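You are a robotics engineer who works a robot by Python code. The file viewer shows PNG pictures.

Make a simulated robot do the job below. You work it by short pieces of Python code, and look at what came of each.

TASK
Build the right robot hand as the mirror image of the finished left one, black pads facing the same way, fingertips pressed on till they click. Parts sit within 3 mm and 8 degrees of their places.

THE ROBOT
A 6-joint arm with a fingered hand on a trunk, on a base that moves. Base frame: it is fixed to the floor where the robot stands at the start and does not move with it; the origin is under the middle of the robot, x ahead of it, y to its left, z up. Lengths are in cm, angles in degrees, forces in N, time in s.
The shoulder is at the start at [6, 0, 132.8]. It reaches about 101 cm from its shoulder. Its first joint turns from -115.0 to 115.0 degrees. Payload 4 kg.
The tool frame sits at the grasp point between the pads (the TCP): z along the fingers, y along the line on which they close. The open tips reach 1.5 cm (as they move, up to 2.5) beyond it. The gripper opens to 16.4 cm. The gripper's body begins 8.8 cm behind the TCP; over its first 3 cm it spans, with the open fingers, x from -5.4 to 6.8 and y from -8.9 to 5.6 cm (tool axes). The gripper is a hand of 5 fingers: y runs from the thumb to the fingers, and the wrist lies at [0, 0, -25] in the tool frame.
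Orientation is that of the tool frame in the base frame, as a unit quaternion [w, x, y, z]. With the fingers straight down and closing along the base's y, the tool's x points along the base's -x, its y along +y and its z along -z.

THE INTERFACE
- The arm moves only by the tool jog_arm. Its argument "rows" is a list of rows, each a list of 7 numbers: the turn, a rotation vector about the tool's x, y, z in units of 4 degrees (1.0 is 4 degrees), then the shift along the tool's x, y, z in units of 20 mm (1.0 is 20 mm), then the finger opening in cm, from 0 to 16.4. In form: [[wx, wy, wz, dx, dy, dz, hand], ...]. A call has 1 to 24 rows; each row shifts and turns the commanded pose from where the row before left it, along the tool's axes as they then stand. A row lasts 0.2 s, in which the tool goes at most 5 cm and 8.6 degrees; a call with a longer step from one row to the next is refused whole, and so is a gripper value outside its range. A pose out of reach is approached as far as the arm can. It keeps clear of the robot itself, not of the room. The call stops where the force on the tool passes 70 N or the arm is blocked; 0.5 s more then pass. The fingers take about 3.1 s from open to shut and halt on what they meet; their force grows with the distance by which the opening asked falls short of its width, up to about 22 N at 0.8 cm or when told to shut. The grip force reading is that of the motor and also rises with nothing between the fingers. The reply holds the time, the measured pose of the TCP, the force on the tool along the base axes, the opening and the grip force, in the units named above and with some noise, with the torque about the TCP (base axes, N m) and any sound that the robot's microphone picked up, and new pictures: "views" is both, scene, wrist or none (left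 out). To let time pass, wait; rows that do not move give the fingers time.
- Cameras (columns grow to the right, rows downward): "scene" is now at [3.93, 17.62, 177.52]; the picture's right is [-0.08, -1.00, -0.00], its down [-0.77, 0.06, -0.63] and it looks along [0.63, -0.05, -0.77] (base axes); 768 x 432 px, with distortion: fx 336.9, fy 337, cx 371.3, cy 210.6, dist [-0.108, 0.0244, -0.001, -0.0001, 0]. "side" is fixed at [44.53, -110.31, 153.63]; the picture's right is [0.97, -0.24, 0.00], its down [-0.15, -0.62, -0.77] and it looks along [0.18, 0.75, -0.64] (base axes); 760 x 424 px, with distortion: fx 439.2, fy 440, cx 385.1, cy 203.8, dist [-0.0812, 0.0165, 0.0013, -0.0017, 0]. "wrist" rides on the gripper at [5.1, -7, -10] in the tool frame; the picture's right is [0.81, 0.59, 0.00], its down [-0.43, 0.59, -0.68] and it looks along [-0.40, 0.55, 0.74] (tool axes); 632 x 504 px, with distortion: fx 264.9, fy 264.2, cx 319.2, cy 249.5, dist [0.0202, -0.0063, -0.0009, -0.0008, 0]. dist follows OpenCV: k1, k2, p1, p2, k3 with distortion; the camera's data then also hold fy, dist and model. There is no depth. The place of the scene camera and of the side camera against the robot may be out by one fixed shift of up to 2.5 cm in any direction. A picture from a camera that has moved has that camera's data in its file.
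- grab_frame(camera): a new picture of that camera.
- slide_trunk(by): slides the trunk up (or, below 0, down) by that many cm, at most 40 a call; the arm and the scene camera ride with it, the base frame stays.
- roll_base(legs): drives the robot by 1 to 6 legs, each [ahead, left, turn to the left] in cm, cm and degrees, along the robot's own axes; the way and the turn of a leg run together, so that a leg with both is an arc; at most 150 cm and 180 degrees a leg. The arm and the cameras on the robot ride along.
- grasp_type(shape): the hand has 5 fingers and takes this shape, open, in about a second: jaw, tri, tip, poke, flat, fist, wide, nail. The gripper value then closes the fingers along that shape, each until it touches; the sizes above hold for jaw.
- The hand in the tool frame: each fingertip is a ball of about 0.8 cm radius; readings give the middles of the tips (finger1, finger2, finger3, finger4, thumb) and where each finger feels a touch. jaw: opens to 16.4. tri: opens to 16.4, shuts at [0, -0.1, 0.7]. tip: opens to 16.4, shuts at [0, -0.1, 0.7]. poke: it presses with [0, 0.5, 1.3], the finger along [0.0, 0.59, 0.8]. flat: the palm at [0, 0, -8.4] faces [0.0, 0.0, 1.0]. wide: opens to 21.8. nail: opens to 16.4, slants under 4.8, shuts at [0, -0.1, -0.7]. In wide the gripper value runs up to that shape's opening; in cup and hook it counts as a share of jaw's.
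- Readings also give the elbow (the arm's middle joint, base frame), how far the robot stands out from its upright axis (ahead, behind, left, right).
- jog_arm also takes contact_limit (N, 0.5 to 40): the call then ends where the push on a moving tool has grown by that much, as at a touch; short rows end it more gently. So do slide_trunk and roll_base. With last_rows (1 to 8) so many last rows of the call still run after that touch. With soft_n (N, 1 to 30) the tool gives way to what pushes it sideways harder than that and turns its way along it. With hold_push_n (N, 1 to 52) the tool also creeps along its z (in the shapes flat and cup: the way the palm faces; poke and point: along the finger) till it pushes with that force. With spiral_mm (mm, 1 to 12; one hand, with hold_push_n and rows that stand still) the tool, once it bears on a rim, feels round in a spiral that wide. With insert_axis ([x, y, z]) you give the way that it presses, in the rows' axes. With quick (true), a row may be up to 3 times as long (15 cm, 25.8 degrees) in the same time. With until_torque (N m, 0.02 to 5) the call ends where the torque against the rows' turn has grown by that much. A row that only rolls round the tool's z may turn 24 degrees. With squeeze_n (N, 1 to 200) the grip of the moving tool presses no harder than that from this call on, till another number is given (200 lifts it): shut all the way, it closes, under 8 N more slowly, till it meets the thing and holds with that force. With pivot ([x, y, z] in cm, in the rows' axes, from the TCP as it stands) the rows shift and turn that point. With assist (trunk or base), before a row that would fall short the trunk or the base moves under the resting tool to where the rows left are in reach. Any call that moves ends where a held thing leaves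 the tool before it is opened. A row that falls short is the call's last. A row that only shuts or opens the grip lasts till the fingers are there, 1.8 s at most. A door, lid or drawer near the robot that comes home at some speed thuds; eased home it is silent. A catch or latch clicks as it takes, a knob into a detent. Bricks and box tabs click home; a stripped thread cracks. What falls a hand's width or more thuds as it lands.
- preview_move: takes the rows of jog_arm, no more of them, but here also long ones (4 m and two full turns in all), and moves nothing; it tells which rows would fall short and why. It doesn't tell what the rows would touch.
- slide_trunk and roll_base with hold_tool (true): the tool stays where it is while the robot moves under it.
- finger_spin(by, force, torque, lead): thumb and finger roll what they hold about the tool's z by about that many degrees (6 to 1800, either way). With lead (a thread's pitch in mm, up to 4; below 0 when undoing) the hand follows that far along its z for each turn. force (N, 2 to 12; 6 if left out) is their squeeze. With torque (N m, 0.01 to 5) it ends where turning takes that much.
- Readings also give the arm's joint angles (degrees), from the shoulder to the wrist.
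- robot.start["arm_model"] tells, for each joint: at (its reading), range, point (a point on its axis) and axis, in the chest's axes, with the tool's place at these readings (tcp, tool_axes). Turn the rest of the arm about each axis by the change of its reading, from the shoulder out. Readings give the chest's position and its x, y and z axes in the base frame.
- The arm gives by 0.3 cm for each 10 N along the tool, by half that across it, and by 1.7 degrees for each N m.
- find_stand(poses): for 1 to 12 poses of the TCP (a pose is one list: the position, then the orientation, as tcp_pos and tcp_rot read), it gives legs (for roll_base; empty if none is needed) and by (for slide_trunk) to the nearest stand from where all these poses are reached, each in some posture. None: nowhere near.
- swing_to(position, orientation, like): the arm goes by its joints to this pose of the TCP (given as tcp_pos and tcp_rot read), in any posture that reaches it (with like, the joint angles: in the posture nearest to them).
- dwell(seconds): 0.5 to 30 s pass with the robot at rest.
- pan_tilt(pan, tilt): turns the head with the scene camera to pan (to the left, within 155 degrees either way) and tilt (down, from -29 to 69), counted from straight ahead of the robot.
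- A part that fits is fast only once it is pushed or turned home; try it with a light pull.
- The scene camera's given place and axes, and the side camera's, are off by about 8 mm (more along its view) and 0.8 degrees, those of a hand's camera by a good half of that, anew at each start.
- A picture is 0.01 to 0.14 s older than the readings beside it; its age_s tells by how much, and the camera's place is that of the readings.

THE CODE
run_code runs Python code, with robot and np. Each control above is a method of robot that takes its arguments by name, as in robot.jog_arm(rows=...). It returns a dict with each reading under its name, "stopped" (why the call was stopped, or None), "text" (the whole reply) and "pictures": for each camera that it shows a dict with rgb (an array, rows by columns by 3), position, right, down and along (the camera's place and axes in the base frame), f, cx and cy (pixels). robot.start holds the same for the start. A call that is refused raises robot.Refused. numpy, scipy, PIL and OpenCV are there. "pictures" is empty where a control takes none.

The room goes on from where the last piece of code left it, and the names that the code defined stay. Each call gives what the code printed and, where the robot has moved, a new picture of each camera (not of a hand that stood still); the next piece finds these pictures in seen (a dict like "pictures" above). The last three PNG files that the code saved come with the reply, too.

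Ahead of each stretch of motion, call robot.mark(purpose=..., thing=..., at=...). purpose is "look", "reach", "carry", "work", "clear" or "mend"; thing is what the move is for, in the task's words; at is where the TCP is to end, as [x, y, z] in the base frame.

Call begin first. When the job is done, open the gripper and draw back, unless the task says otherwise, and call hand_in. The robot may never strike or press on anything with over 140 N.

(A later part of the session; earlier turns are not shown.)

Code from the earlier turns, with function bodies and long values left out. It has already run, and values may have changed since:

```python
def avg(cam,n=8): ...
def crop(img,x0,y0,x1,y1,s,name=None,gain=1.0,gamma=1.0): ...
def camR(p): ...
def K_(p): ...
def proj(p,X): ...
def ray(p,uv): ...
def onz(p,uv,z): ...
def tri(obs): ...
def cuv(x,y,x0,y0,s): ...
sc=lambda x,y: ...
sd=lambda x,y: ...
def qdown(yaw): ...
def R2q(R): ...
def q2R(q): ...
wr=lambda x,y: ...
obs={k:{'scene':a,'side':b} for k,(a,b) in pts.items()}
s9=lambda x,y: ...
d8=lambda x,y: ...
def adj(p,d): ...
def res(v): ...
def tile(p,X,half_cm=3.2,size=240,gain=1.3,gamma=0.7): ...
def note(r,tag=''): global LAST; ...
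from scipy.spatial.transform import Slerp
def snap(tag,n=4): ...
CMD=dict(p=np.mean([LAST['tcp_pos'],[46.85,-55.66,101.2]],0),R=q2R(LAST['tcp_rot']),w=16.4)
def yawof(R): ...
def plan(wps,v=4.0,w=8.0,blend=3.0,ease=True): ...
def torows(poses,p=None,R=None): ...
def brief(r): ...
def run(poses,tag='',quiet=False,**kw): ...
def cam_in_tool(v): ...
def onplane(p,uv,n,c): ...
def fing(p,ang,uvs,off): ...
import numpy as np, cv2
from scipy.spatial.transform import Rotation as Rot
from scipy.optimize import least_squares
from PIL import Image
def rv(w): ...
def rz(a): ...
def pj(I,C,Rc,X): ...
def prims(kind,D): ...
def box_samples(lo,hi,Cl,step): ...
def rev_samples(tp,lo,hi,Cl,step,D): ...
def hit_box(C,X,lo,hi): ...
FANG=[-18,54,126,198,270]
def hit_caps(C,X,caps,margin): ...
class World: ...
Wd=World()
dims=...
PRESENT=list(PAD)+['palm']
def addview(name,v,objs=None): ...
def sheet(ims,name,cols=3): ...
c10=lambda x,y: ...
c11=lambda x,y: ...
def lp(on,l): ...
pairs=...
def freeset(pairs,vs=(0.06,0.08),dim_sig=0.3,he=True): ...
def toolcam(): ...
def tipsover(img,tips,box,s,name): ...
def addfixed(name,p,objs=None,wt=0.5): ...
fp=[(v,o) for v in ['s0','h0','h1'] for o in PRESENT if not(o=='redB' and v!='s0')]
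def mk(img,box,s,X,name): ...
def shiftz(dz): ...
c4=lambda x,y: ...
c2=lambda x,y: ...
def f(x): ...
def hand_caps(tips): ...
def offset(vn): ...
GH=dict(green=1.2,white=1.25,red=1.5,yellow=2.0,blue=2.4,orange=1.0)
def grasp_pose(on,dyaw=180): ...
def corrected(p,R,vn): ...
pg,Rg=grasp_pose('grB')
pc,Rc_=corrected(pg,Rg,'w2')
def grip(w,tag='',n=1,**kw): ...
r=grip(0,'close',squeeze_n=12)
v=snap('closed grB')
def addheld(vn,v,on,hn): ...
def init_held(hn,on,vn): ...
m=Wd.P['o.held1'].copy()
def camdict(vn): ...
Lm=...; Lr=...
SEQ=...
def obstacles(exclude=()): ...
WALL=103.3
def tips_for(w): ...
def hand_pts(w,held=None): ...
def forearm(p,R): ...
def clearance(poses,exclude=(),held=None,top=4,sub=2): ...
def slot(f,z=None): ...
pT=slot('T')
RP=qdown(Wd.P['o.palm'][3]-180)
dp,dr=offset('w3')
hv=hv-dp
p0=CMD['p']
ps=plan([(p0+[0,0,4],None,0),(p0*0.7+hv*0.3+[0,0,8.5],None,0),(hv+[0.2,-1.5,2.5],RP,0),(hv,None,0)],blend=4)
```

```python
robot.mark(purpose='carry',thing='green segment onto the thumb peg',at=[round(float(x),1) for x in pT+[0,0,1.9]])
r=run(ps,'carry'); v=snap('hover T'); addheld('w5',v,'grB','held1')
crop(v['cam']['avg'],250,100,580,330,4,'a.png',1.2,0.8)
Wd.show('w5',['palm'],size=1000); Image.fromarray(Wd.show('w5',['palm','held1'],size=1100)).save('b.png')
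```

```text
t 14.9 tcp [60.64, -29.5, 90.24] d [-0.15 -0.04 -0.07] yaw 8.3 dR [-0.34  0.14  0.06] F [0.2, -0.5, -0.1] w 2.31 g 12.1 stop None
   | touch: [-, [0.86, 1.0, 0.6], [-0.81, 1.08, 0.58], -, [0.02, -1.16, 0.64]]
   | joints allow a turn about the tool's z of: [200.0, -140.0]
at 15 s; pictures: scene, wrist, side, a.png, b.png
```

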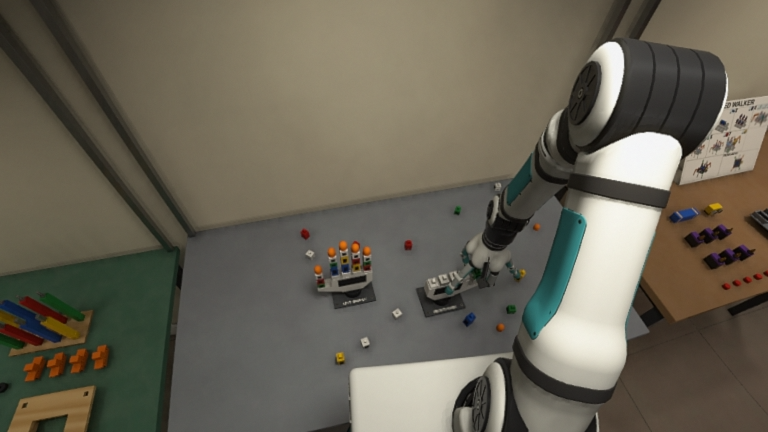

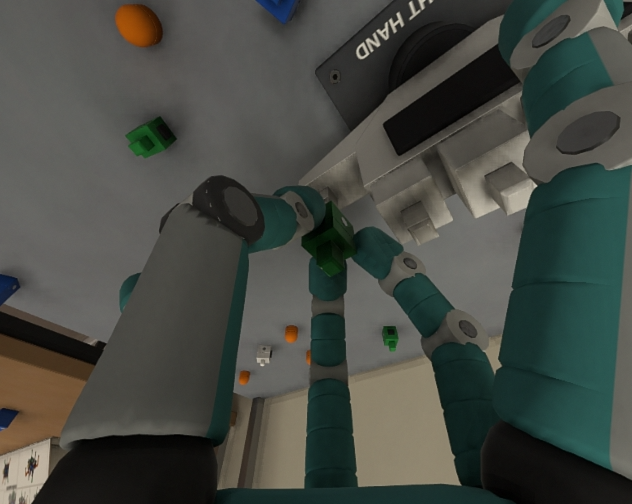

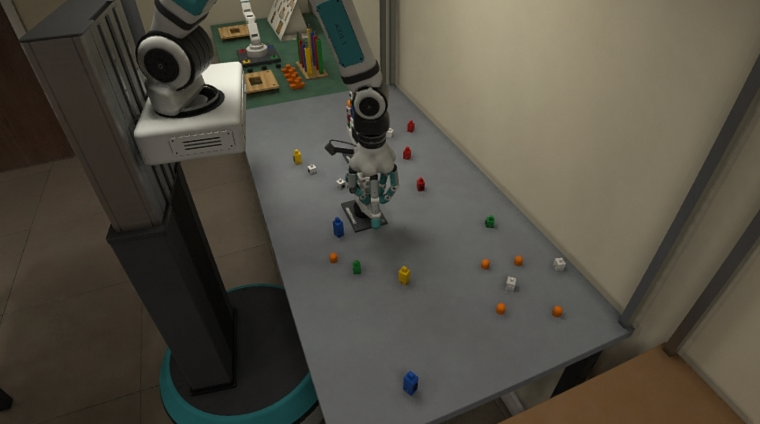

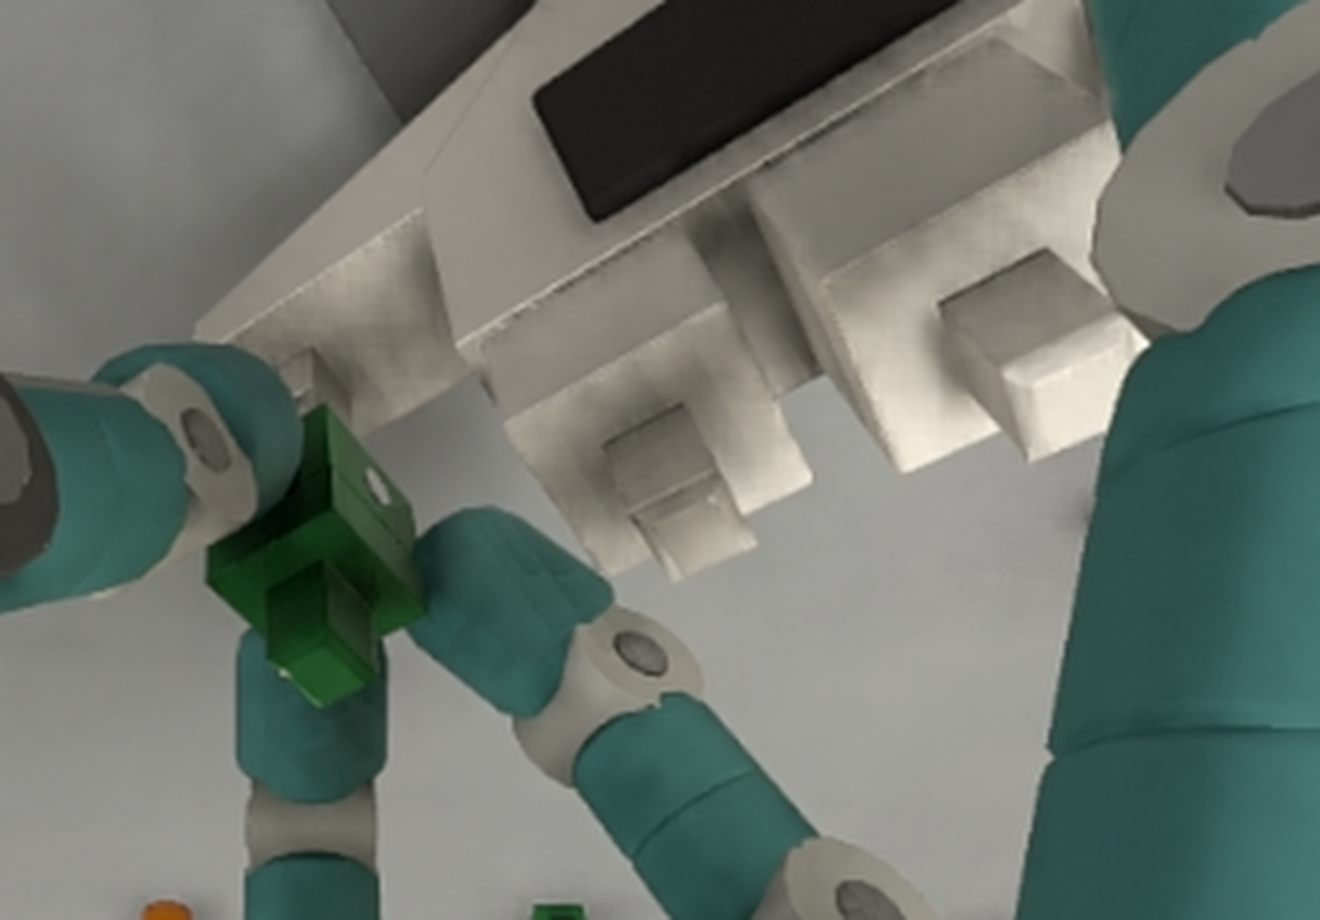

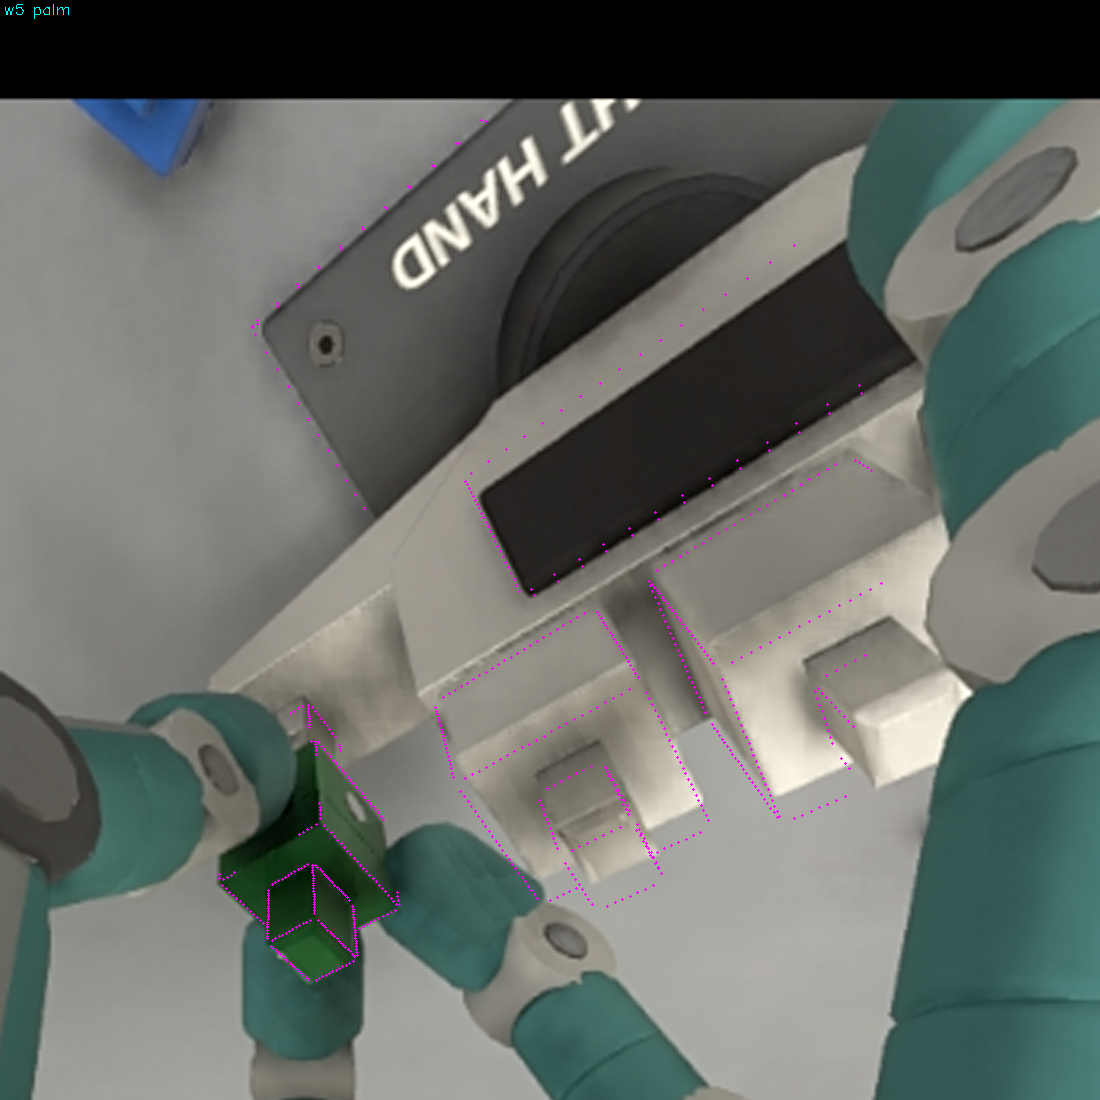

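```python
a4=lambda x,y:cuv(x,y,250,100,4); a6=lambda x,y:cuv(x,y,325,255,6)
def pp(i,f):
    tp,lo,hi=prims('palm',Wd.D())[i]; t,R=Wd.pose('palm'); return t+R@(lo+np.array(f)*(hi-lo))
# prim index: 0 pegT,1 pegI,2 knI,3 pegM,4 knM,5 pegR,6 knR,7 pegL,8 knL,9 pad,10 plate
cp=[('w5',2,(1,1,1),a4(506,425)),('w5',2,(1,0,1),a4(724,303)),('w5',2,(0,0,1),a4(813,481)),('w5',1,(1,1,0),a4(605,447)),('w5',1,(1,0,0),a4(682,405)),('w5',1,(0,0,.95),a4(757,545)),('w5',1,(0,1,.95),a4(676,581)),
('w5',4,(1,1,1),a4(822,288)),('w5',4,(0,1,1),a4(903,473)),('w5',3,(1,1,0),a4(939,303)),('w5',3,(1,0,0),a4(1046,248)),('w5',3,(0,1,.95),a4(1030,462)),('w5',9,(1,1,0),a4(533,97)),('w5',9,(0,1,1),a4(597,222)),('w5',0,(1,0,0),a4(313,347)),
('w1',2,(0,1,1),a6(183,597)),('w1',2,(1,1,1),a6(250,562)),('w1',2,(1,0,1),a6(307,592)),('w1',9,(.5,1,0),a6(267,392)),('w1',9,(.5,1,1),a6(287,500)),('w1',9,(.5,0,1),a6(442,598)),('w1',9,(.5,0,0),a6(425,490)),
('w1',0,(.5,.5,1),a6(135,399)),('w1',1,(.5,.5,1),a6(253,638)),('w1',3,(.5,.5,1),a6(318,686)),('w1',5,(.5,.5,1),a6(375,705)),('w1',7,(.5,.5,1),a6(427,706)),('w1',8,(1,0,1),a6(477,660)),
('w0',9,(.5,1,0),wr(350,547)),('w0',9,(.5,1,1),wr(326,615)),('w0',9,(.5,0,1),wr(495,706)),('w0',9,(.5,0,0),wr(509,638)),('w0',2,(0,1,1),wr(232,681)),('w0',2,(1,1,1),wr(273,648)),
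('w0',0,(.5,.5,1),wr(207,538)),('w0',1,(.5,.5,1),wr(268,706)),('w0',3,(.5,.5,1),wr(338,750)),('w0',5,(.5,.5,1),wr(404,774)),('w0',7,(.5,.5,1),wr(470,787))]
ks=['yT','yI','yM','yR','yL','zT','zI','zM','zR','zL','kD','kW','bD','pdW','pdz0','pdz1']
x0=np.r_[[Wd.P['d.'+k][0] for k in ks],Wd.P['o.palm'][[0,1,3]],np.zeros(6)]
def f(x):
    for k,a in zip(ks,x): Wd.P['d.'+k][0]=a
    Wd.P['o.palm'][[0,1,3]]=x[16:19]; Wd.P['v.w5'][:]=x[19:]
    r=[(pj(Wd.views[v]['I'],*Wd.cam(v),pp(i,fr_)[None])[0]-uv)/0.5 for v,i,fr_,uv in cp]
    return np.r_[np.ravel(r),(x-x0)/np.r_[[1]*16,0.1,0.1,0.3,[0.08]*6]]
s_=least_squares(f,x0,loss='soft_l1'); f(s_.x); print(dict(zip(ks,np.round(s_.x,2))),np.round(s_.x[16:],2)); print(np.round(s_.fun[:2*len(cp)]*0.5,1))
Wd.P['d.zP'][0]=Wd.P['d.zI'][0]-1.5
for k in dims: dims[k]=float(Wd.P['d.'+k][0])
pairs+= [('w3','grB'),('w3','grA')]+[('w5',o) for o in ['palm','grA','orA','grC','orB','orC','whiteD','orE']]+[('w4','held1'),('w5','held1')]
def fullfree(pairs):
    fr={}
    for v,o in pairs:
        fr['v.'+v]=(np.zeros(6),[.05]*3+[.08]*3) if Wd.views[v]['type']=='wrist' else (None,[1,1,1,.5,.5,.5])
        fr['o.'+o]=(None,[1,1,0,0 if Wd.kind[o]=='orange' else 20,0,0]) if o[:4]!='held' else (None,[.3,.3,.3,10,3,3])
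    for k in dims: fr['d.'+k]=(np.array([dims[k]]),0.15)
    fr['he']=(np.r_[0,0,0.95,0,0,0],[0.5,0.5,0.02]+[0.5]*3); fr['zt']=(None,1.); return fr
fpw=[x for x in fp if Wd.kind[x[1]] not in('white','palm')]
for n in ['s0','h0','h1']: Wd.views[n]['wt']=0.2
L=Wd.fit(pairs+fpw,fullfree(pairs+fpw),rads=(2,1.5,1.2,1.2),verbose=False); print([l for l in L if l[1] in('palm','held1','grB') and l[0][0]=='w'])
print('he',np.round(Wd.P['he'],2),np.round(Wd.sd['he'],2),'zt',Wd.P['zt'],'palm',np.round(Wd.P['o.palm'],2),'held',np.round(Wd.P['o.held1'],2))
for v in ['w0','w1','w2','w3','w5']: print(v,np.round(Wd.P['v.'+v],2),'cam-tcp',np.round(Wd.views[v]['pc']-Wd.views[v]['tcp'],2))
print({k:round(float(x),2) for k,x in Wd.D().items()})
Image.fromarray(Wd.show('w5',['palm','held1'],size=1100,half=125,centre=(410,170))).save('a.png')
sheet([Wd.show('w0',['palm'],size=600),Wd.show('w1',['palm'],size=600)],'b.png',2)
```

```text
{'yT': np.float64(8.17), 'yI': np.float64(4.19), 'yM': np.float64(1.42), 'yR': np.float64(-1.32), 'yL': np.float64(-4.14), 'zT': np.float64(7.63), 'zI': np.float64(12.77), 'zM': np.float64(13.19), 'zR': np.float64(12.88), 'zL': np.float64(12.06), 'kD': np.float64(2.34), 'kW': np.float64(2.12), 'bD': np.float64(2.76), 'pdW': np.float64(7.48), 'pdz0': np.float64(7.16), 'pdz1': np.float64(10.59)} [ 59.56 -21.42 188.36  -0.01  -0.05  -0.02  -0.01  -0.03  -0.  ]
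[-0.3  1.2  1.1  0.6  0.5  1.  -0.4 -1.   0.  -0.9  0.  -0.6 -0.5 -0.1  0.8 -0.4  0.3  1.5 -0.4  0.  -0.5  0.1  0.1 -0.2  0.1  0.4 -0.3 -0.2 -0.   0.1  0.2
 -0.2  1.   0.6 -0.2  0.2  0.3 -0.1  0.   0.6  0.1 -0.3 -1.3 -0.4 -0.2  0.  -0.3 -0.3  0.   0.   0.2  0.1  0.1 -0.1 -0.4  0.9 -0.  -0.   0.2  0.5  0.3  0.3
  0.1 -0.1 -0.  -0.2 -0.9  0.4  0.4  0.   0.1 -0.2 -0.5 -0.2 -0.1 -0.2  0.1 -0.5]
[('w2', 'grB', 193, 0.87, 0.17), ('w1', 'grB', 84, 0.93, 0.07), ('w1', 'palm', 329, 0.86, 0.22), ('w0', 'grB', 37, 0.92, 0.17), ('w0', 'palm', 315, 0.9, 0.18), ('w3', 'grB', 258, 0.82, 0.23), ('w5', 'palm', 355, 0.82, 0.16), ('w4', 'held1', 175, 0.77, 0.3), ('w5', 'held1', 175, 0.87, 0.26)]
he [-0.65  0.13  0.95  0.14 -0.03 -0.05] [0.04 0.04 0.02 0.05 0.08 0.08] zt [77.99853925] palm [ 59.59 -21.37   0.   188.21   0.     0.  ] held [  0.04   0.08  -1.96 -88.97  -0.71  -0.33]
w0 [ 0.    0.   -0.03 -0.06  0.04 -0.02] cam-tcp [ 0.25  0.03 -0.02]
w1 [-0.    0.01  0.   -0.05  0.05 -0.01] cam-tcp [ 0.02 -0.01 -0.02]
w2 [ 0.01  0.   -0.03 -0.04 -0.03  0.03] cam-tcp [0.04 0.05 0.04]
w3 [ 0.    0.    0.01 -0.   -0.01  0.01] cam-tcp [0.07 0.05 0.03]
w5 [-0.01 -0.02  0.05 -0.04 -0.07 -0.01] cam-tcp [ 0.05  0.14 -0.  ]
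{'D': 1.98, 'W': 1.77, 'Hgreen': 2.04, 'Hred': 2.53, 'Hyellow': 3.51, 'Hblue': 4.33, 'Hwhite': 2.11, 'pD': 0.97, 'pW': 0.79, 'pH': 1.12, 'wD': 0.58, 'wH': 0.79, 'aT': 0.23, 'aW': 0.93, 'oD': 1.86, 'oH': 2.07, 'oR': 0.9, 'yT': 8.23, 'yI': 4.21, 'yM': 1.41, 'yR': -1.36, 'yL': -4.16, 'zT': 7.7, 'zI': 12.88, 'zM': 13.29, 'zR': 12.89, 'zL': 12.05, 'zP': 11.27, 'kD': 2.34, 'kW': 2.17, 'bD': 2.61, 'pdy': 0.04, 'pdW': 7.53, 'pdz0': 7.14, 'pdz1': 10.65, 'plx': -0.06, 'ply': -0.05, 'plD': 9.09, 'plW': 12.22, 'plH': 0.12, 'a0green': 0.67, 'a1green': 1.39, 'a0red': 0.76, 'a1red': 1.94, 'a0yellow': 1.1, 'a1yellow': 2.44, 'a0blue': 1.13, 'a1blue': 2.95, 'a0white': 0.6, 'a1white': 1.6}
at 15 s; pictures: a.png, b.png
```

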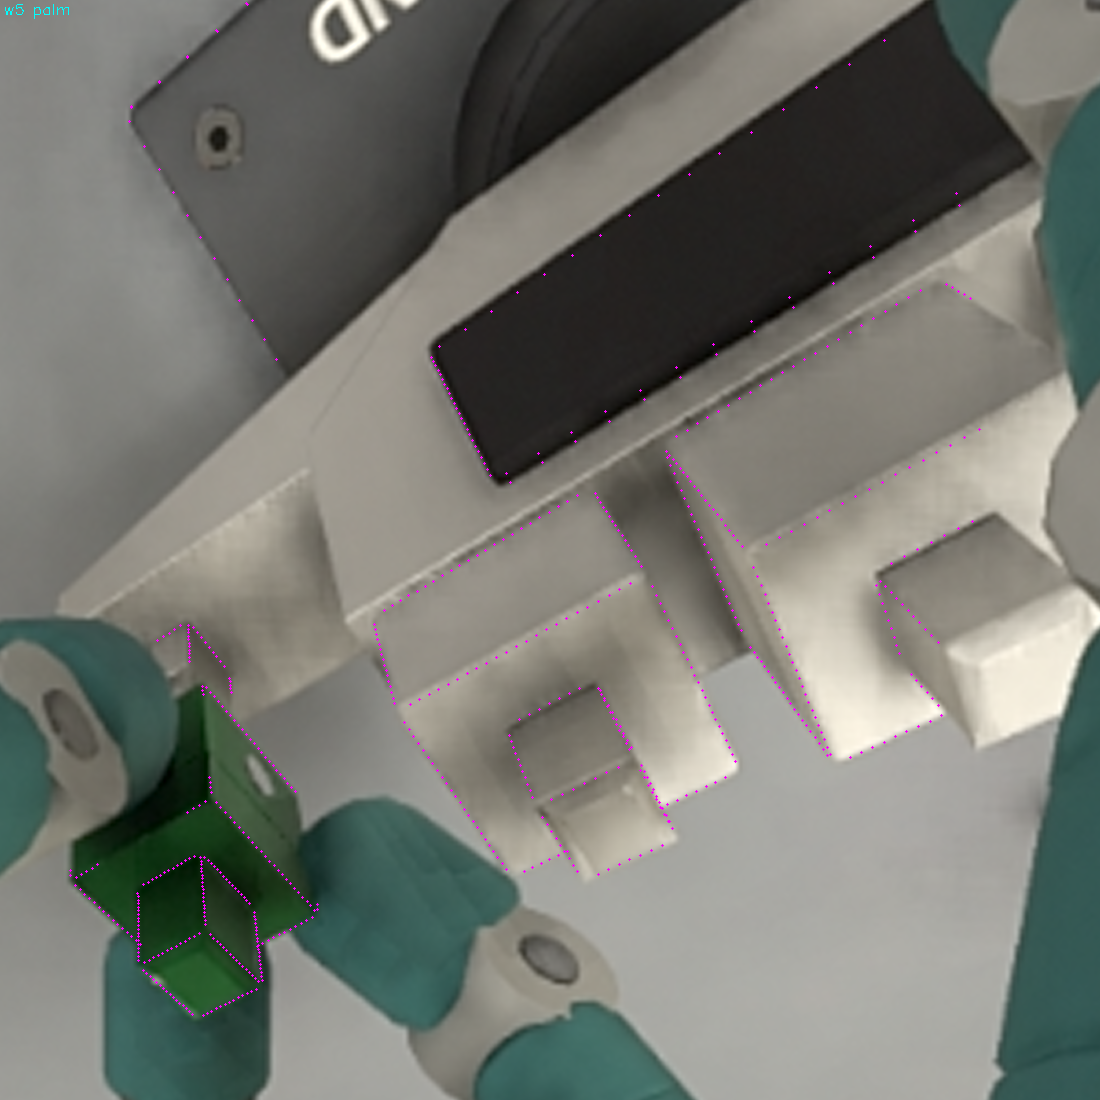

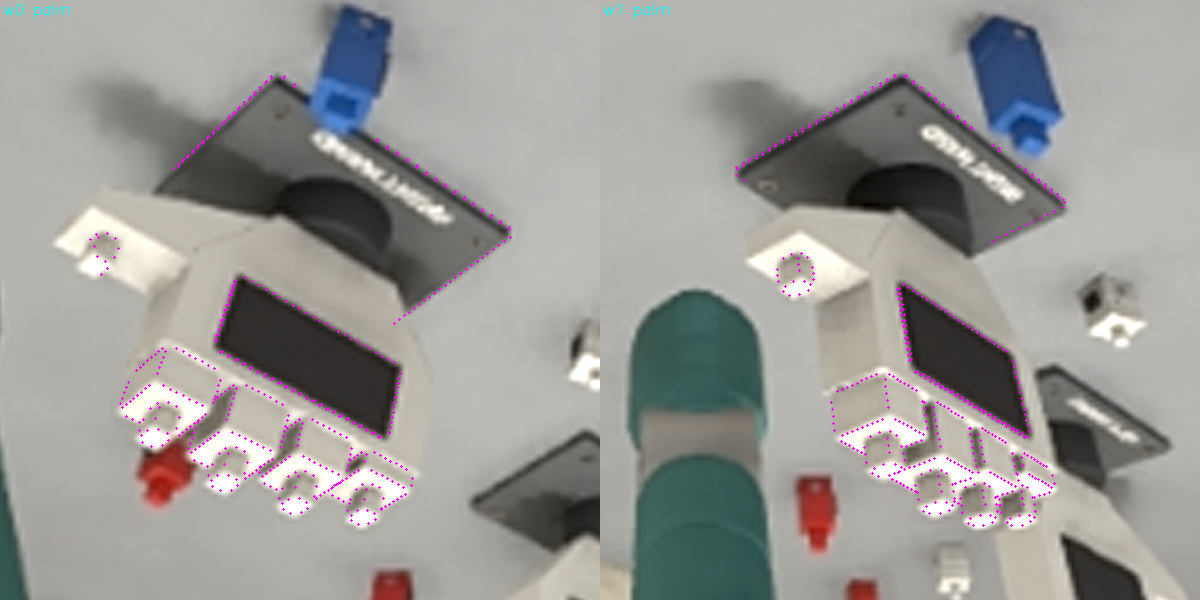

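```python
fix=dict(yT=8.2,yI=4.2,yM=1.4,yR=-1.4,yL=-4.2,pdy=0)
for k,x in fix.items(): dims[k]=x; Wd.P['d.'+k][0]=x
_ff=fullfree
def fullfree(pairs):
    fr=_ff(pairs)
    for k,x in fix.items(): fr['d.'+k]=(np.array([x]),0.005)
    return fr
L=Wd.fit(pairs+fpw,fullfree(pairs+fpw),rads=(1.2,1.2),verbose=False)
print('he',np.round(Wd.P['he'],2),'zt',Wd.P['zt'],'palm',np.round(Wd.P['o.palm'],2),'held',np.round(Wd.P['o.held1'],2),Wd.P['d.zT'])
F_=np.diag([-1.,1,-1])
def tool_for(hn,t,R,tiltgain=0.5):
    o=Wd.P['o.'+hn]; Rh=F_@rv([o[4]*tiltgain,o[5]*tiltgain,0])@rz(o[3]); th=F_@o[:3]
    Rt=R@Rh.T; return t-Rt@th,Rt
def rel(hn,vn,t,R):
    th,Rh=Wd.pose(hn,vn); return np.round(R.T@(th-t),2),np.round(np.degrees(Rot.from_matrix(R.T@Rh).as_rotvec()),1)
tS,RS=slot('T'),Wd.pose('palm')[1]
print('now',rel('held1','w5',tS,RS),offset('w5'))
pt,Rt=tool_for('held1',tS,RS); pc,Rc_=corrected(pt,Rt,'w5'); print(pt,pc)
r=run(plan([(pc+[0,0,1.45],Rc_,0)],v=0.7),'above peg')
v=snap('above T'); addheld('w6',v,'grB','held1')
def locate(vn,hn,others,hsig=(.1,.1,.01,3,1,1),verbose=False):
    prs=[(vn,o) for o in others]+([(vn,hn)] if hn else [])
    fr={'v.'+vn:(np.zeros(6),[.1]*3+[.07]*3)}
    if hn: fr['o.'+hn]=(None,hsig)
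    return Wd.fit(prs,fr,rads=(2.5,1.5,1.2,1.2),verbose=verbose,margin=0.15)
print(locate('w6','held1',['palm','grA','orA','grC','orB','orC']))
print(np.round(Wd.P['v.w6'],2),np.round(Wd.P['o.held1'],2),'rel',rel('held1','w6',tS,RS),offset('w6'))
Image.fromarray(Wd.show('w6',['palm','held1'],size=800,half=110,centre=(390,200))).save('a.png')
```

```text
he [-0.65  0.13  0.95  0.13 -0.05 -0.05] zt [77.99348867] palm [ 59.59 -21.39   0.   188.18   0.     0.  ] held [  0.04   0.07  -1.95 -89.08  -0.77  -0.29] [7.71888679]
now (array([ 0.03, -0.02,  2.63]), array([ 0.6, -0.9,  0.9])) (array([-0.13191694,  0.01657683, -0.01990344]), array([-0.36748471,  0.05033582, -0.03974546]))
[ 60.67517916 -29.48311983  87.66035246] [ 60.8070961  -29.49969666  87.6802559 ]
t 15.7 tcp [60.73, -29.5, 89.17] d [-0.08 -0.    0.04] yaw 7.4 dR [-0.13  0.04  0.08] F [-0.5, 0.3, 0.6] w 2.39 g 11.7 stop None
   | touch: [-, [0.93, 1.08, 0.6], [-0.91, 0.99, 0.55], -, [0.09, -1.28, 0.6]]
   | joints allow a turn about the tool's z of: [200.0, -140.0]
[('w6', 'palm', 333, 0.73, 0.32), ('w6', 'grA', 143, 0.88, 0.18), ('w6', 'orA', 59, 1.0, 0.18), ('w6', 'grC', 70, 0.87, 0.08), ('w6', 'orB', 31, 1.0, 0.18), ('w6', 'held1', 207, 0.89, 0.16)]
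[-0.03  0.01  0.07 -0.03  0.08 -0.04] [  0.06   0.05  -1.95 -90.45   0.17   0.95] rel (array([-0.05, -0.02,  1.59]), array([-1.3,  0.5, -1.3])) (array([-0.06954027,  0.06362821,  0.11495108]), array([-0.13029371,  0.11052148,  0.03303362]))
at 16 s; pictures: scene, wrist, side, a.png
```

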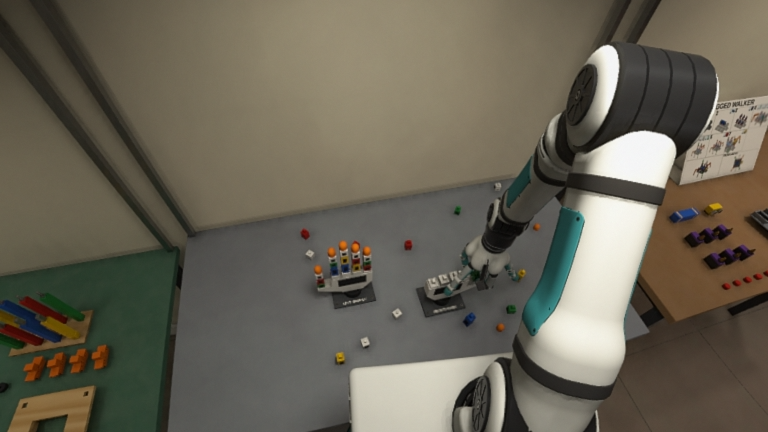

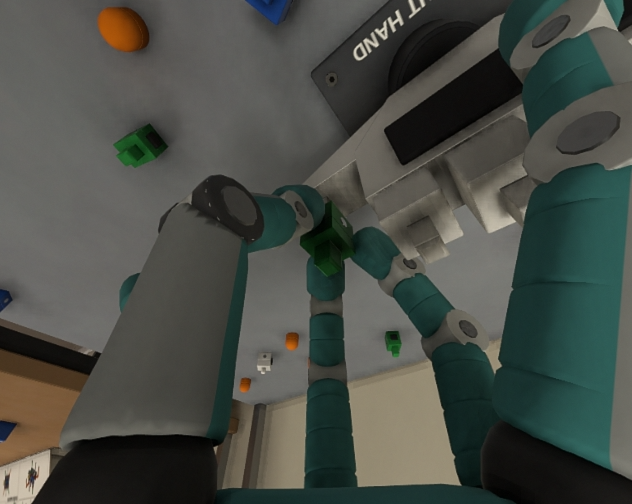

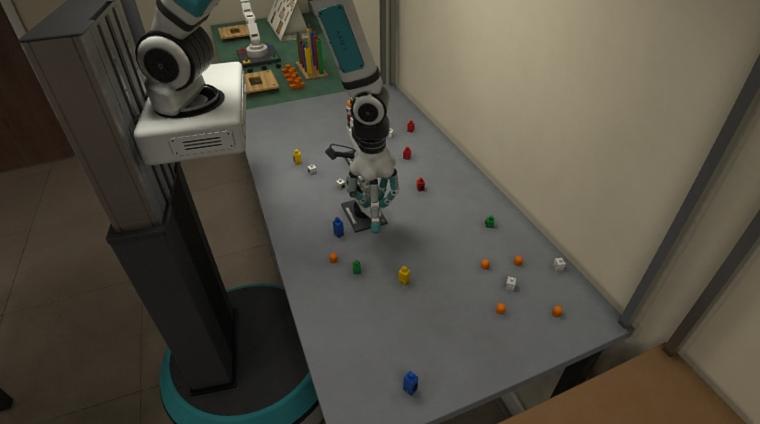

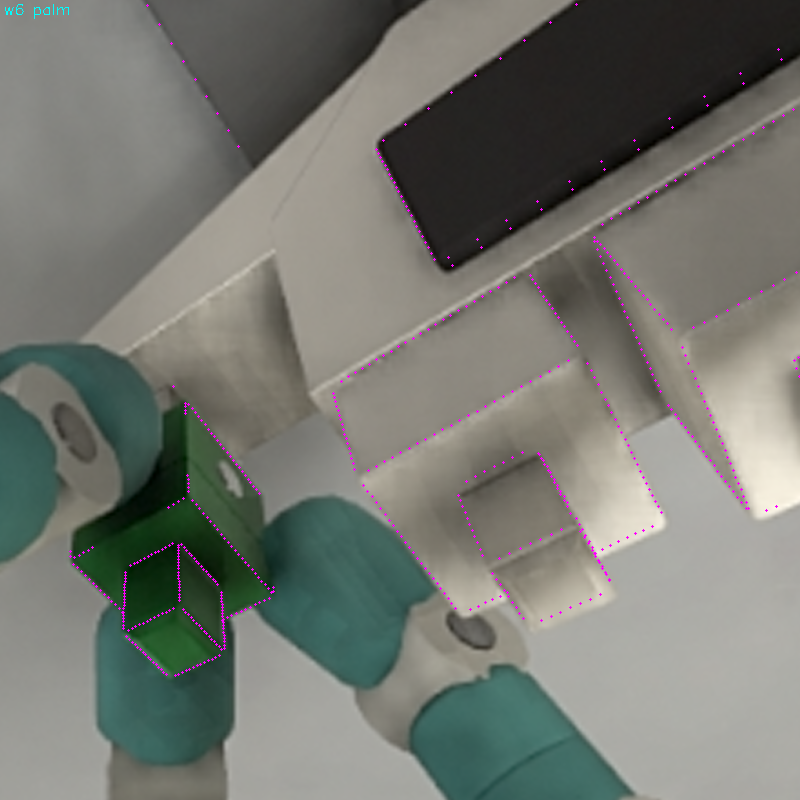

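```python
src2=open('vis.py').read().replace("o.append(B('box',D['bD']/2+0.05,D['pdy'],0.1,D['pdW'],D['pdz0'],D['pdz1']))","o.append(B('pad',D['bD']/2+D['pdT']/2,D['pdy'],D['pdT'],D['pdW'],D['pdz0'],D['pdz1']))")
exec(src2[src2.index('def prims'):src2.index('def box_samples')])
dims['pdT']=0.15; Wd.P['d.pdT']=np.array([0.15]); Wd.P['d.plH'][0]=dims['plH']=0.4; fix['plH']=0.4
pairs=[x for x in pairs if x[1]!='held1']+[('w6',o) for o in ['palm','grA','orA','grC','orB']]
L=Wd.fit(pairs+fpw,fullfree(pairs+fpw),rads=(2.5,2,1.5,1.2,1.2),verbose=False); print([l for l in L if l[1] in('palm',) and l[0][0]=='w'])
print('he',np.round(Wd.P['he'],2),'zt',Wd.P['zt'],'palm',np.round(Wd.P['o.palm'],2),np.round(Wd.P['v.w6'],2))
print({k:round(float(x),2) for k,x in Wd.D().items() if k[0] in 'zkpbDW'})
Wd.fit([('w6','held1')],{'o.held1':(None,(.1,.1,.01,3,1,1))},rads=(1.5,1.2),margin=0.15)
tS,RS=slot('T'),Wd.pose('palm')[1]; print(np.round(Wd.P['o.held1'],2),rel('held1','w6',tS,RS))
Image.fromarray(Wd.show('w6',['palm','held1'],size=800,half=110,centre=(400,190))).save('a.png')
```

```text
[('w1', 'palm', 297, 0.69, 0.32), ('w0', 'palm', 295, 0.85, 0.21), ('w5', 'palm', 342, 0.84, 0.16), ('w6', 'palm', 311, 0.85, 0.17)]
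he [-0.61  0.11  0.95  0.19 -0.02 -0.06] zt [77.98016644] palm [ 59.59 -21.37   0.   188.15   0.     0.  ] [-0.03 -0.    0.02 -0.06  0.    0.  ]
{'D': 1.98, 'W': 1.78, 'pD': 0.97, 'pW': 0.8, 'pH': 1.13, 'zT': 7.73, 'zI': 12.89, 'zM': 13.29, 'zR': 12.93, 'zL': 12.11, 'zP': 11.24, 'kD': 2.42, 'kW': 2.17, 'bD': 2.56, 'pdy': 0.0, 'pdW': 7.57, 'pdz0': 7.31, 'pdz1': 10.66, 'plx': -0.05, 'ply': -0.05, 'plD': 9.04, 'plW': 12.15, 'plH': 0.4, 'pdT': 0.26}
   ('w6', 'held1', 206, 0.91, 0.17)
[  0.04   0.04  -1.95 -90.46   0.19   1.07] (array([-0.05, -0.02,  1.53]), array([-1.4,  0.6, -1.2]))
at 16 s; pictures: a.png
```

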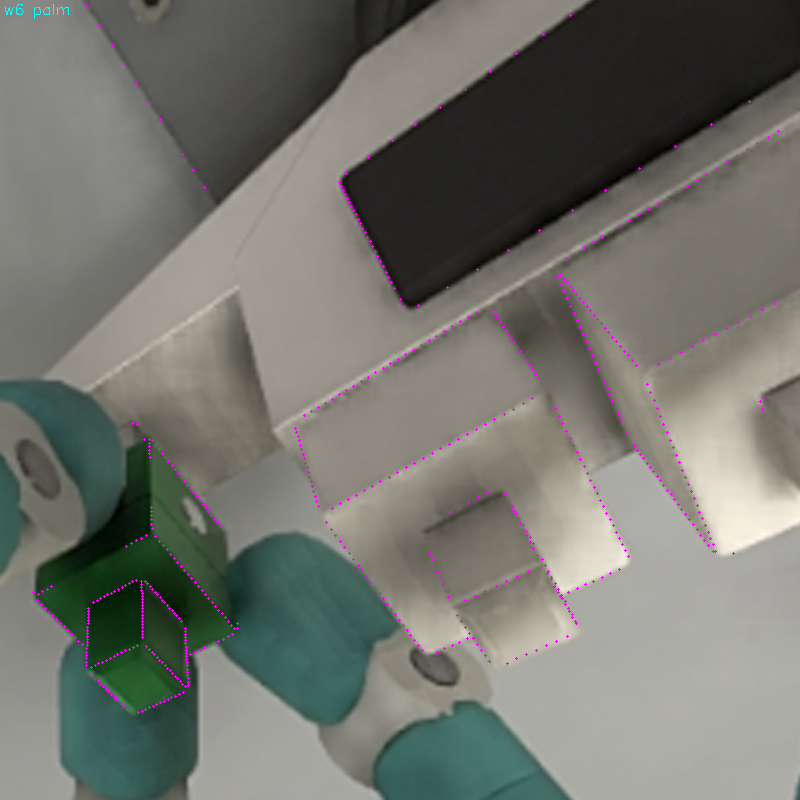

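```python
def insert(pc,Rc_,over=0.15,step=0.22,limit=4,tag='insert'):
    p0=CMD['p']; h=p0[2]-pc[2]; n=int(np.ceil((h+over)/step)); ps=[]
    for i in range(1,n+1):
        ps.append((np.r_[pc[:2],p0[2]-(h+over)*i/n],Rc_,CMD['w']))
    r=run(ps,tag,contact_limit=limit); return r
pt,Rt=tool_for('held1',tS,RS); pc,Rc_=corrected(pt,Rt,'w6'); print(pt)
r=insert(pc,Rc_)
v=snap('in T'); addheld('w7',v,'grB','held1')
print(locate('w7','held1',['palm','grA','orA','grC','orB','orC'],hsig=(.1,.1,.05,3,2,2)))
print(np.round(Wd.P['v.w7'],2),np.round(Wd.P['o.held1'],2),'rel',rel('held1','w7',tS,RS))
sheet([Wd.show('w7',['palm','held1'],size=630,half=70,centre=(340,220),draw=d,gain=2) for d in (0,1)],'a.png',2)
```

```text
[ 60.7028531  -29.44266284  87.66133164]
t 18.1 tcp [60.8, -29.63, 87.59] d [ 0.03 -0.13  0.14] yaw 8.4 dR [-0.2   0.22 -0.1 ] F [0.8, -0.7, 0.9] w 2.33 g 12.2 stop stopped in row 8: the force on the tool changed by as much as was asked; the commanded pose now lies on the row's line, as far along as the tool got
   | touch: [-, [0.83, 1.03, 0.64], [-0.88, 1.03, 0.63], -, [-0.03, -1.28, 0.61]]
   | joints allow a turn about the tool's z of: [200.0, -150.0]
   | stopped in row 8: the force on the tool changed by as much as was asked; the commanded pose now lies on the row's line, as far along as the tool got
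[('w7', 'palm', 295, 0.8, 0.2), ('w7', 'grA', 157, 0.93, 0.09), ('w7', 'orA', 49, 0.94, 0.19), ('w7', 'grC', 74, 0.86, 0.08), ('w7', 'orB', 34, 1.0, 0.2), ('w7', 'held1', 212, 0.86, 0.18)]
[-0.08  0.03  0.1  -0.01  0.   -0.01] [  0.02   0.05  -1.94 -89.42  -0.09   0.12] rel (array([-0.03, -0.01,  0.03]), array([ 0.4, -0.4,  0.8]))
at 18 s; pictures: scene, wrist, side, a.png
```

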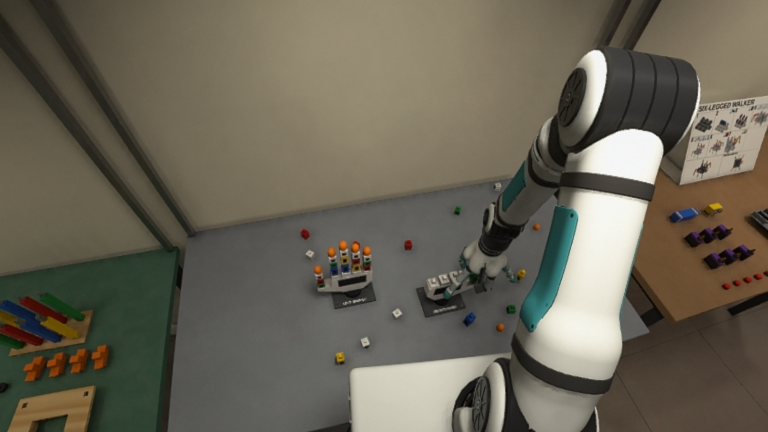

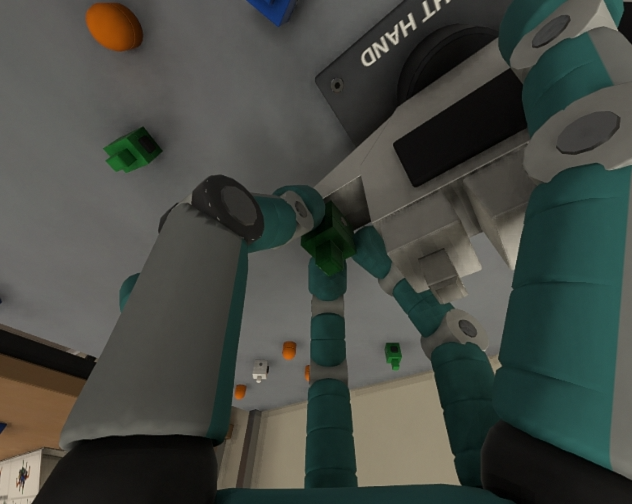

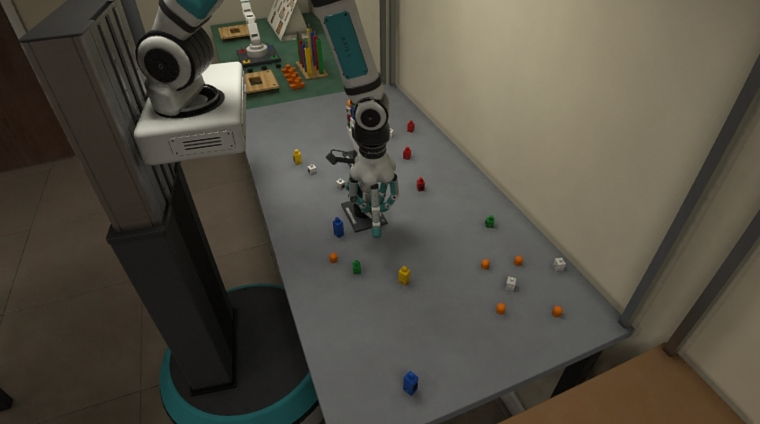

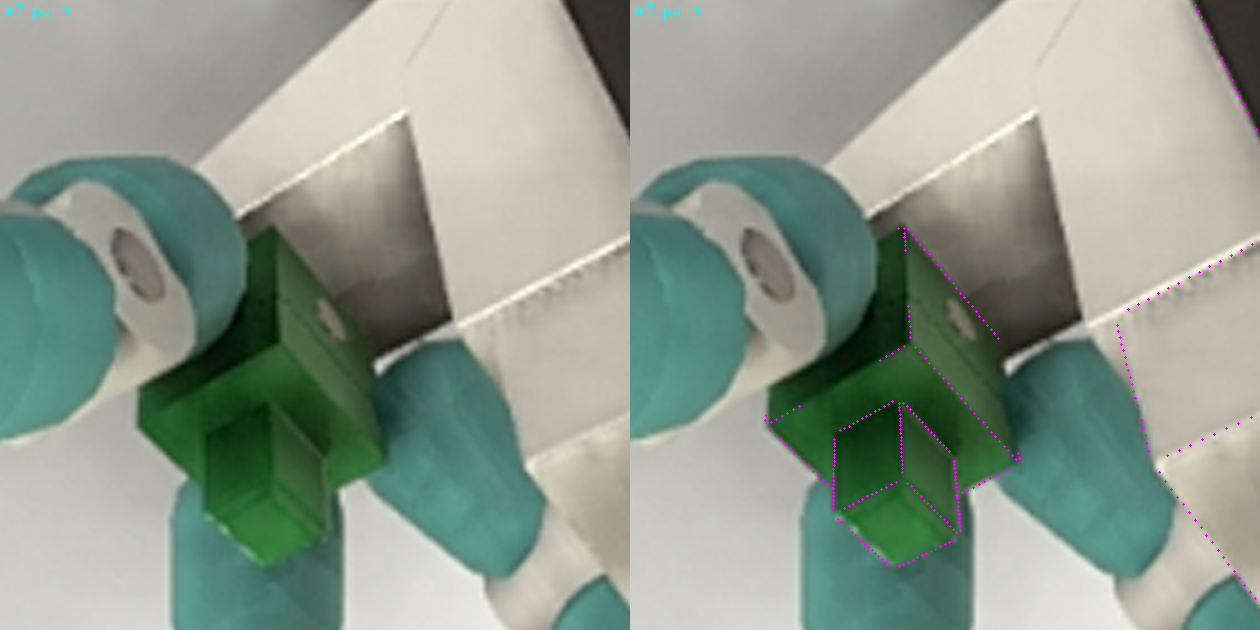

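```python
CMD.update(p=np.r_[pc[:2],Wd.tool('w7')[0][2]-0.07],R=Rc_)
STACK={f:[] for f in 'TIMRL'}
def top_z(f):
    D=Wd.D(); return D['z'+f]+sum(D['H'+Wd.kind[o]] for o in STACK[f])
def placed(on,f):
    n='@'+on; Wd.P['o.'+n]=np.array([0,Wd.D()['y'+f],top_z(f),0,0,0.]); Wd.kind[n]=Wd.kind[on]; STACK[f].append(n); PRESENT.append(n); return n
placed('grB','T')
for o in PRESENT:
    if o[0]=='@' or o=='palm': continue
    s=o+': '
    for dy in ([180,0,90,-90] if Wd.kind[o]!='orange' else [8,53,-37,98,-82]):
        pg,Rg=grasp_pose(o,dy); c=clearance([(pg+[0,0,h],Rg,4.2) for h in (0,2,4,7)],exclude=[o],top=9,sub=1); c=[x for x in c if x[0] not in('table','REACH')][0]
        s+=f"| y{yawof(Rg):.0f} {c[0]} {c[1][0]} {c[1][1]} "
    print(s)
```

```text
blueA: | y-61 palm -2.13 f1.2 | y119 palm -2.07 f4.1 | y-151 palm 0.41 f5.0 | y29 palm 0.29 f3.0 
blueB: | y124 orD 12.94 f4.2 | y-56 yelB 13.57 f1.2 | y34 yelB 17.57 f2.0 | y-146 yelB 14.48 f4.2 
yelA: | y2 whiteB 2.65 f3.1 | y-178 whiteB 3.09 f1.1 | y-88 whiteB 1.88 f2.1 | y92 whiteB 2.45 f5.1 
yelB: | y-51 @grB 5.24 cam | y129 grA 5.0 f2.0 | y-141 palm 3.73 f4.2 | y39 grA -0.15 f1.2 
redA: | y-125 wall -3.36 cam | y55 wall 1.91 f3.0 | y145 wall -2.32 f4.2 | y-35 wall 1.85 f2.0 
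redB: | y-32 redA 3.46 f1.2 | y148 redC 3.39 f1.2 | y-122 left 3.45 f4.2 | y58 left -0.07 f1.2 
redC: | y80 palm 2.87 f1.2 | y-100 left 6.26 f4.2 | y-10 redB 3.59 f1.2 | y170 redB 5.52 f4.2 
grA: | y-97 @grB 2.0 cam | y83 yelB -0.54 f4.2 | y173 palm -0.23 f4.2 | y-7 blueA -0.65 f1.2 
grC: | y-26 orB 2.66 f4.2 | y154 wall 0.23 f4.2 | y-116 wall -1.83 f1.2 | y64 wall 2.18 f4.2 
whiteA: | y-124 redA 3.29 f1.1 | y56 left 1.04 cam | y146 redA 3.46 f5.1 | y-34 redA 1.21 f2.1 
whiteB: | y9 yelA 1.11 f1.1 | y-171 whiteC 0.9 f1.2 | y-81 yelA 1.31 f5.1 | y99 yelA 0.94 f2.0 
whiteC: | y123 palm 1.06 cam | y-57 left -0.97 f1.2 | y33 palm -1.52 f4.2 | y-147 palm 1.83 f1.0 
whiteD: | y-126 orC 1.8 f5.1 | y54 orE 0.15 f4.2 | y144 orB 1.56 f3.1 | y-36 orD 2.66 f4.2 
whiteE: | y-95 wall -9.28 f1.2 | y85 wall -7.66 f4.2 | y175 wall -5.42 cam | y-5 wall -3.25 f2.0 
orA: | y8 grA 0.8 f3.1 | y53 blueA 1.63 f2.0 | y-37 blueA -0.58 f1.1 | y98 blueA 1.11 f3.0 | y-82 palm -0.72 f1.2 
orB: | y8 orD -0.1 f4.2 | y53 whiteD 2.32 f4.1 | y-37 whiteD 1.51 f3.1 | y98 orC 1.64 f4.2 | y-82 whiteD 1.86 f2.1 
orC: | y8 orB 2.15 f5.1 | y53 whiteD 1.9 f5.1 | y-37 whiteD 2.27 f4.2 | y98 wall -0.86 f4.2 | y-82 wall -0.9 f1.2 
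orD: | y8 whiteD 1.18 f2.1 | y53 whiteD 2.04 f3.1 | y-37 orB 0.58 f1.2 | y98 orE 0.35 f4.2 | y-82 whiteD 3.17 f1.1 
orE: | y8 whiteD 0.38 f1.2 | y53 orD -0.1 f1.2 | y-37 whiteE 1.58 f1.2 | y98 wall 0.07 f4.2 | y-82 wall 0.03 f1.2
at 18 s; pictures: none, as the robot has not moved
```

```python
def yaw_path(R0,R1,fr):
    """rotation a share fr of the way from R0 to R1, going the way round that joint 6 allows"""
    y0,y1=yawof(R0),yawof(R1); y=y0+(y1-y0)*fr
    t0=Rot.from_matrix(R0@qdown(y0).T).as_rotvec(); t1=Rot.from_matrix(R1@qdown(y1).T).as_rotvec()
    return Rot.from_rotvec(t0+(t1-t0)*fr).as_matrix()@qdown(y)
def route(goal,Rg,w,held=None,up=3.5,down=2.0,need=1.5,exclude=(),zs=None,sides=(0,),verbose=True):
    p0,R0=CMD['p'],CMD['R']; cands=[]; a=p0+[0,0,up]; b=goal+[0,0,down]
    z0=max(a[2],b[2]); d=(b-a)[:2]; nrm=np.r_[-d[1],d[0],0]/max(np.linalg.norm(d),1e-6)
    for side in sides:
      for z in [None]+list(zs if zs is not None else z0+np.array([0,2,4,6,9,12,16,20,25])):
        for f1,f2 in ([(0.33,0.67)] if z is None else [(0.3,0.7),(0.12,0.6),(0.4,0.88),(0.1,0.9),(0.02,0.98)]):
            m1=a+(b-a)*f1+nrm*side; m2=a+(b-a)*f2+nrm*side
            if z is not None: m1[2]=z; m2[2]=z
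            L=np.cumsum([np.linalg.norm(m1-a),np.linalg.norm(m2-m1),np.linalg.norm(b-m2)])
            cands.append((L[-1],m1,m2,L))
    cands.sort(key=lambda x:x[0]); best=None
    for Lt,m1,m2,L in cands:
        wps=[(a,R0,CMD['w']),(m1,yaw_path(R0,Rg,L[0]/Lt),None),(m2,yaw_path(R0,Rg,L[1]/Lt),None),(b,Rg,w),(goal,None,w)]
        ps=plan(wps,blend=4); mid=[x for x in ps if np.linalg.norm(x[0]-p0)>up*0.9 and np.linalg.norm(x[0]-goal)>down*0.9]
        c=clearance(mid,exclude=exclude,held=held,top=3); sc=c[0][1][0]
        if best is None or sc>best[0]+0.05: best=(sc,ps,c,m1,m2)
        if sc>=need: break
    if verbose: print('route',len(best[1]),'rows',best[2],np.round(best[3],1),np.round(best[4],1))
    return best[1]
GH.update(red=1.7,yellow=2.4,blue=3.0,green=1.3,white=1.35)
pg,Rg=grasp_pose('redC')
robot.mark(purpose='clear',thing='green segment on the thumb',at=[round(float(x),1) for x in CMD['p']+[0,0,3.5]])
r=grip(3.6,'open')
ps=route(pg+[0,0,6],Rg,4.4,need=1.2,up=4)
print(robot.preview_move(rows=torows(ps))['text'][:200])
v=snap('released T'); addview('w8',v); print(locate('w8',None,['palm','grA','orA','grC','orB']))
Wd.fit([('w8','@grB')],{'o.@grB':(None,(.1,.1,.02,3,1,1))},margin=0.15); print(np.round(Wd.P['o.@grB'],2))
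Image.fromarray(Wd.show('w8',['@grB'],size=600,half=70,centre=(340,220),gain=2)).save('a.png')
```

```text
t 19.6 tcp [60.77, -29.58, 87.56] d [-0.   -0.08 -0.06] yaw 8.4 dR [-0.2   0.22 -0.1 ] F [-0.3, -0.3, 0.4] w 3.53 g 0.0 stop None
   | mean force: [0.23, 0.09, 0.75]
   | joints allow a turn about the tool's z of: [200.0, -150.0]
route 15 rows [('palm', (1.12, 'f2.2', 0)), ('@grB', (2.89, 'f2.2', 0)), ('redC', (7.45, 'f3.2', 11))] [ 61.1 -29.2 103.6] [ 77.2 -14.8 103.6]
every row is in reach
fingertips at the last pose, as now bent (base frame): [[65.9, -16.2, 87.3], [76.4, -12.3, 85.6], [79.4, -12.7, 85.6], [87.8, -20.0, 87.1], [77.1, -17.2, 85.6]]
[('w8', 'palm', 377, 0.75, 0.2), ('w8', 'grA', 141, 0.89, 0.08), ('w8', 'orA', 52, 0.94, 0.18), ('w8', 'grC', 74, 0.88, 0.08), ('w8', 'orB', 34, 1.0, 0.19)]
   ('w8', '@grB', 281, 0.9, 0.17)
[-0.01  8.18  7.74 -0.27 -0.3  -0.31]
at 20 s; pictures: scene, wrist, side, a.png
```

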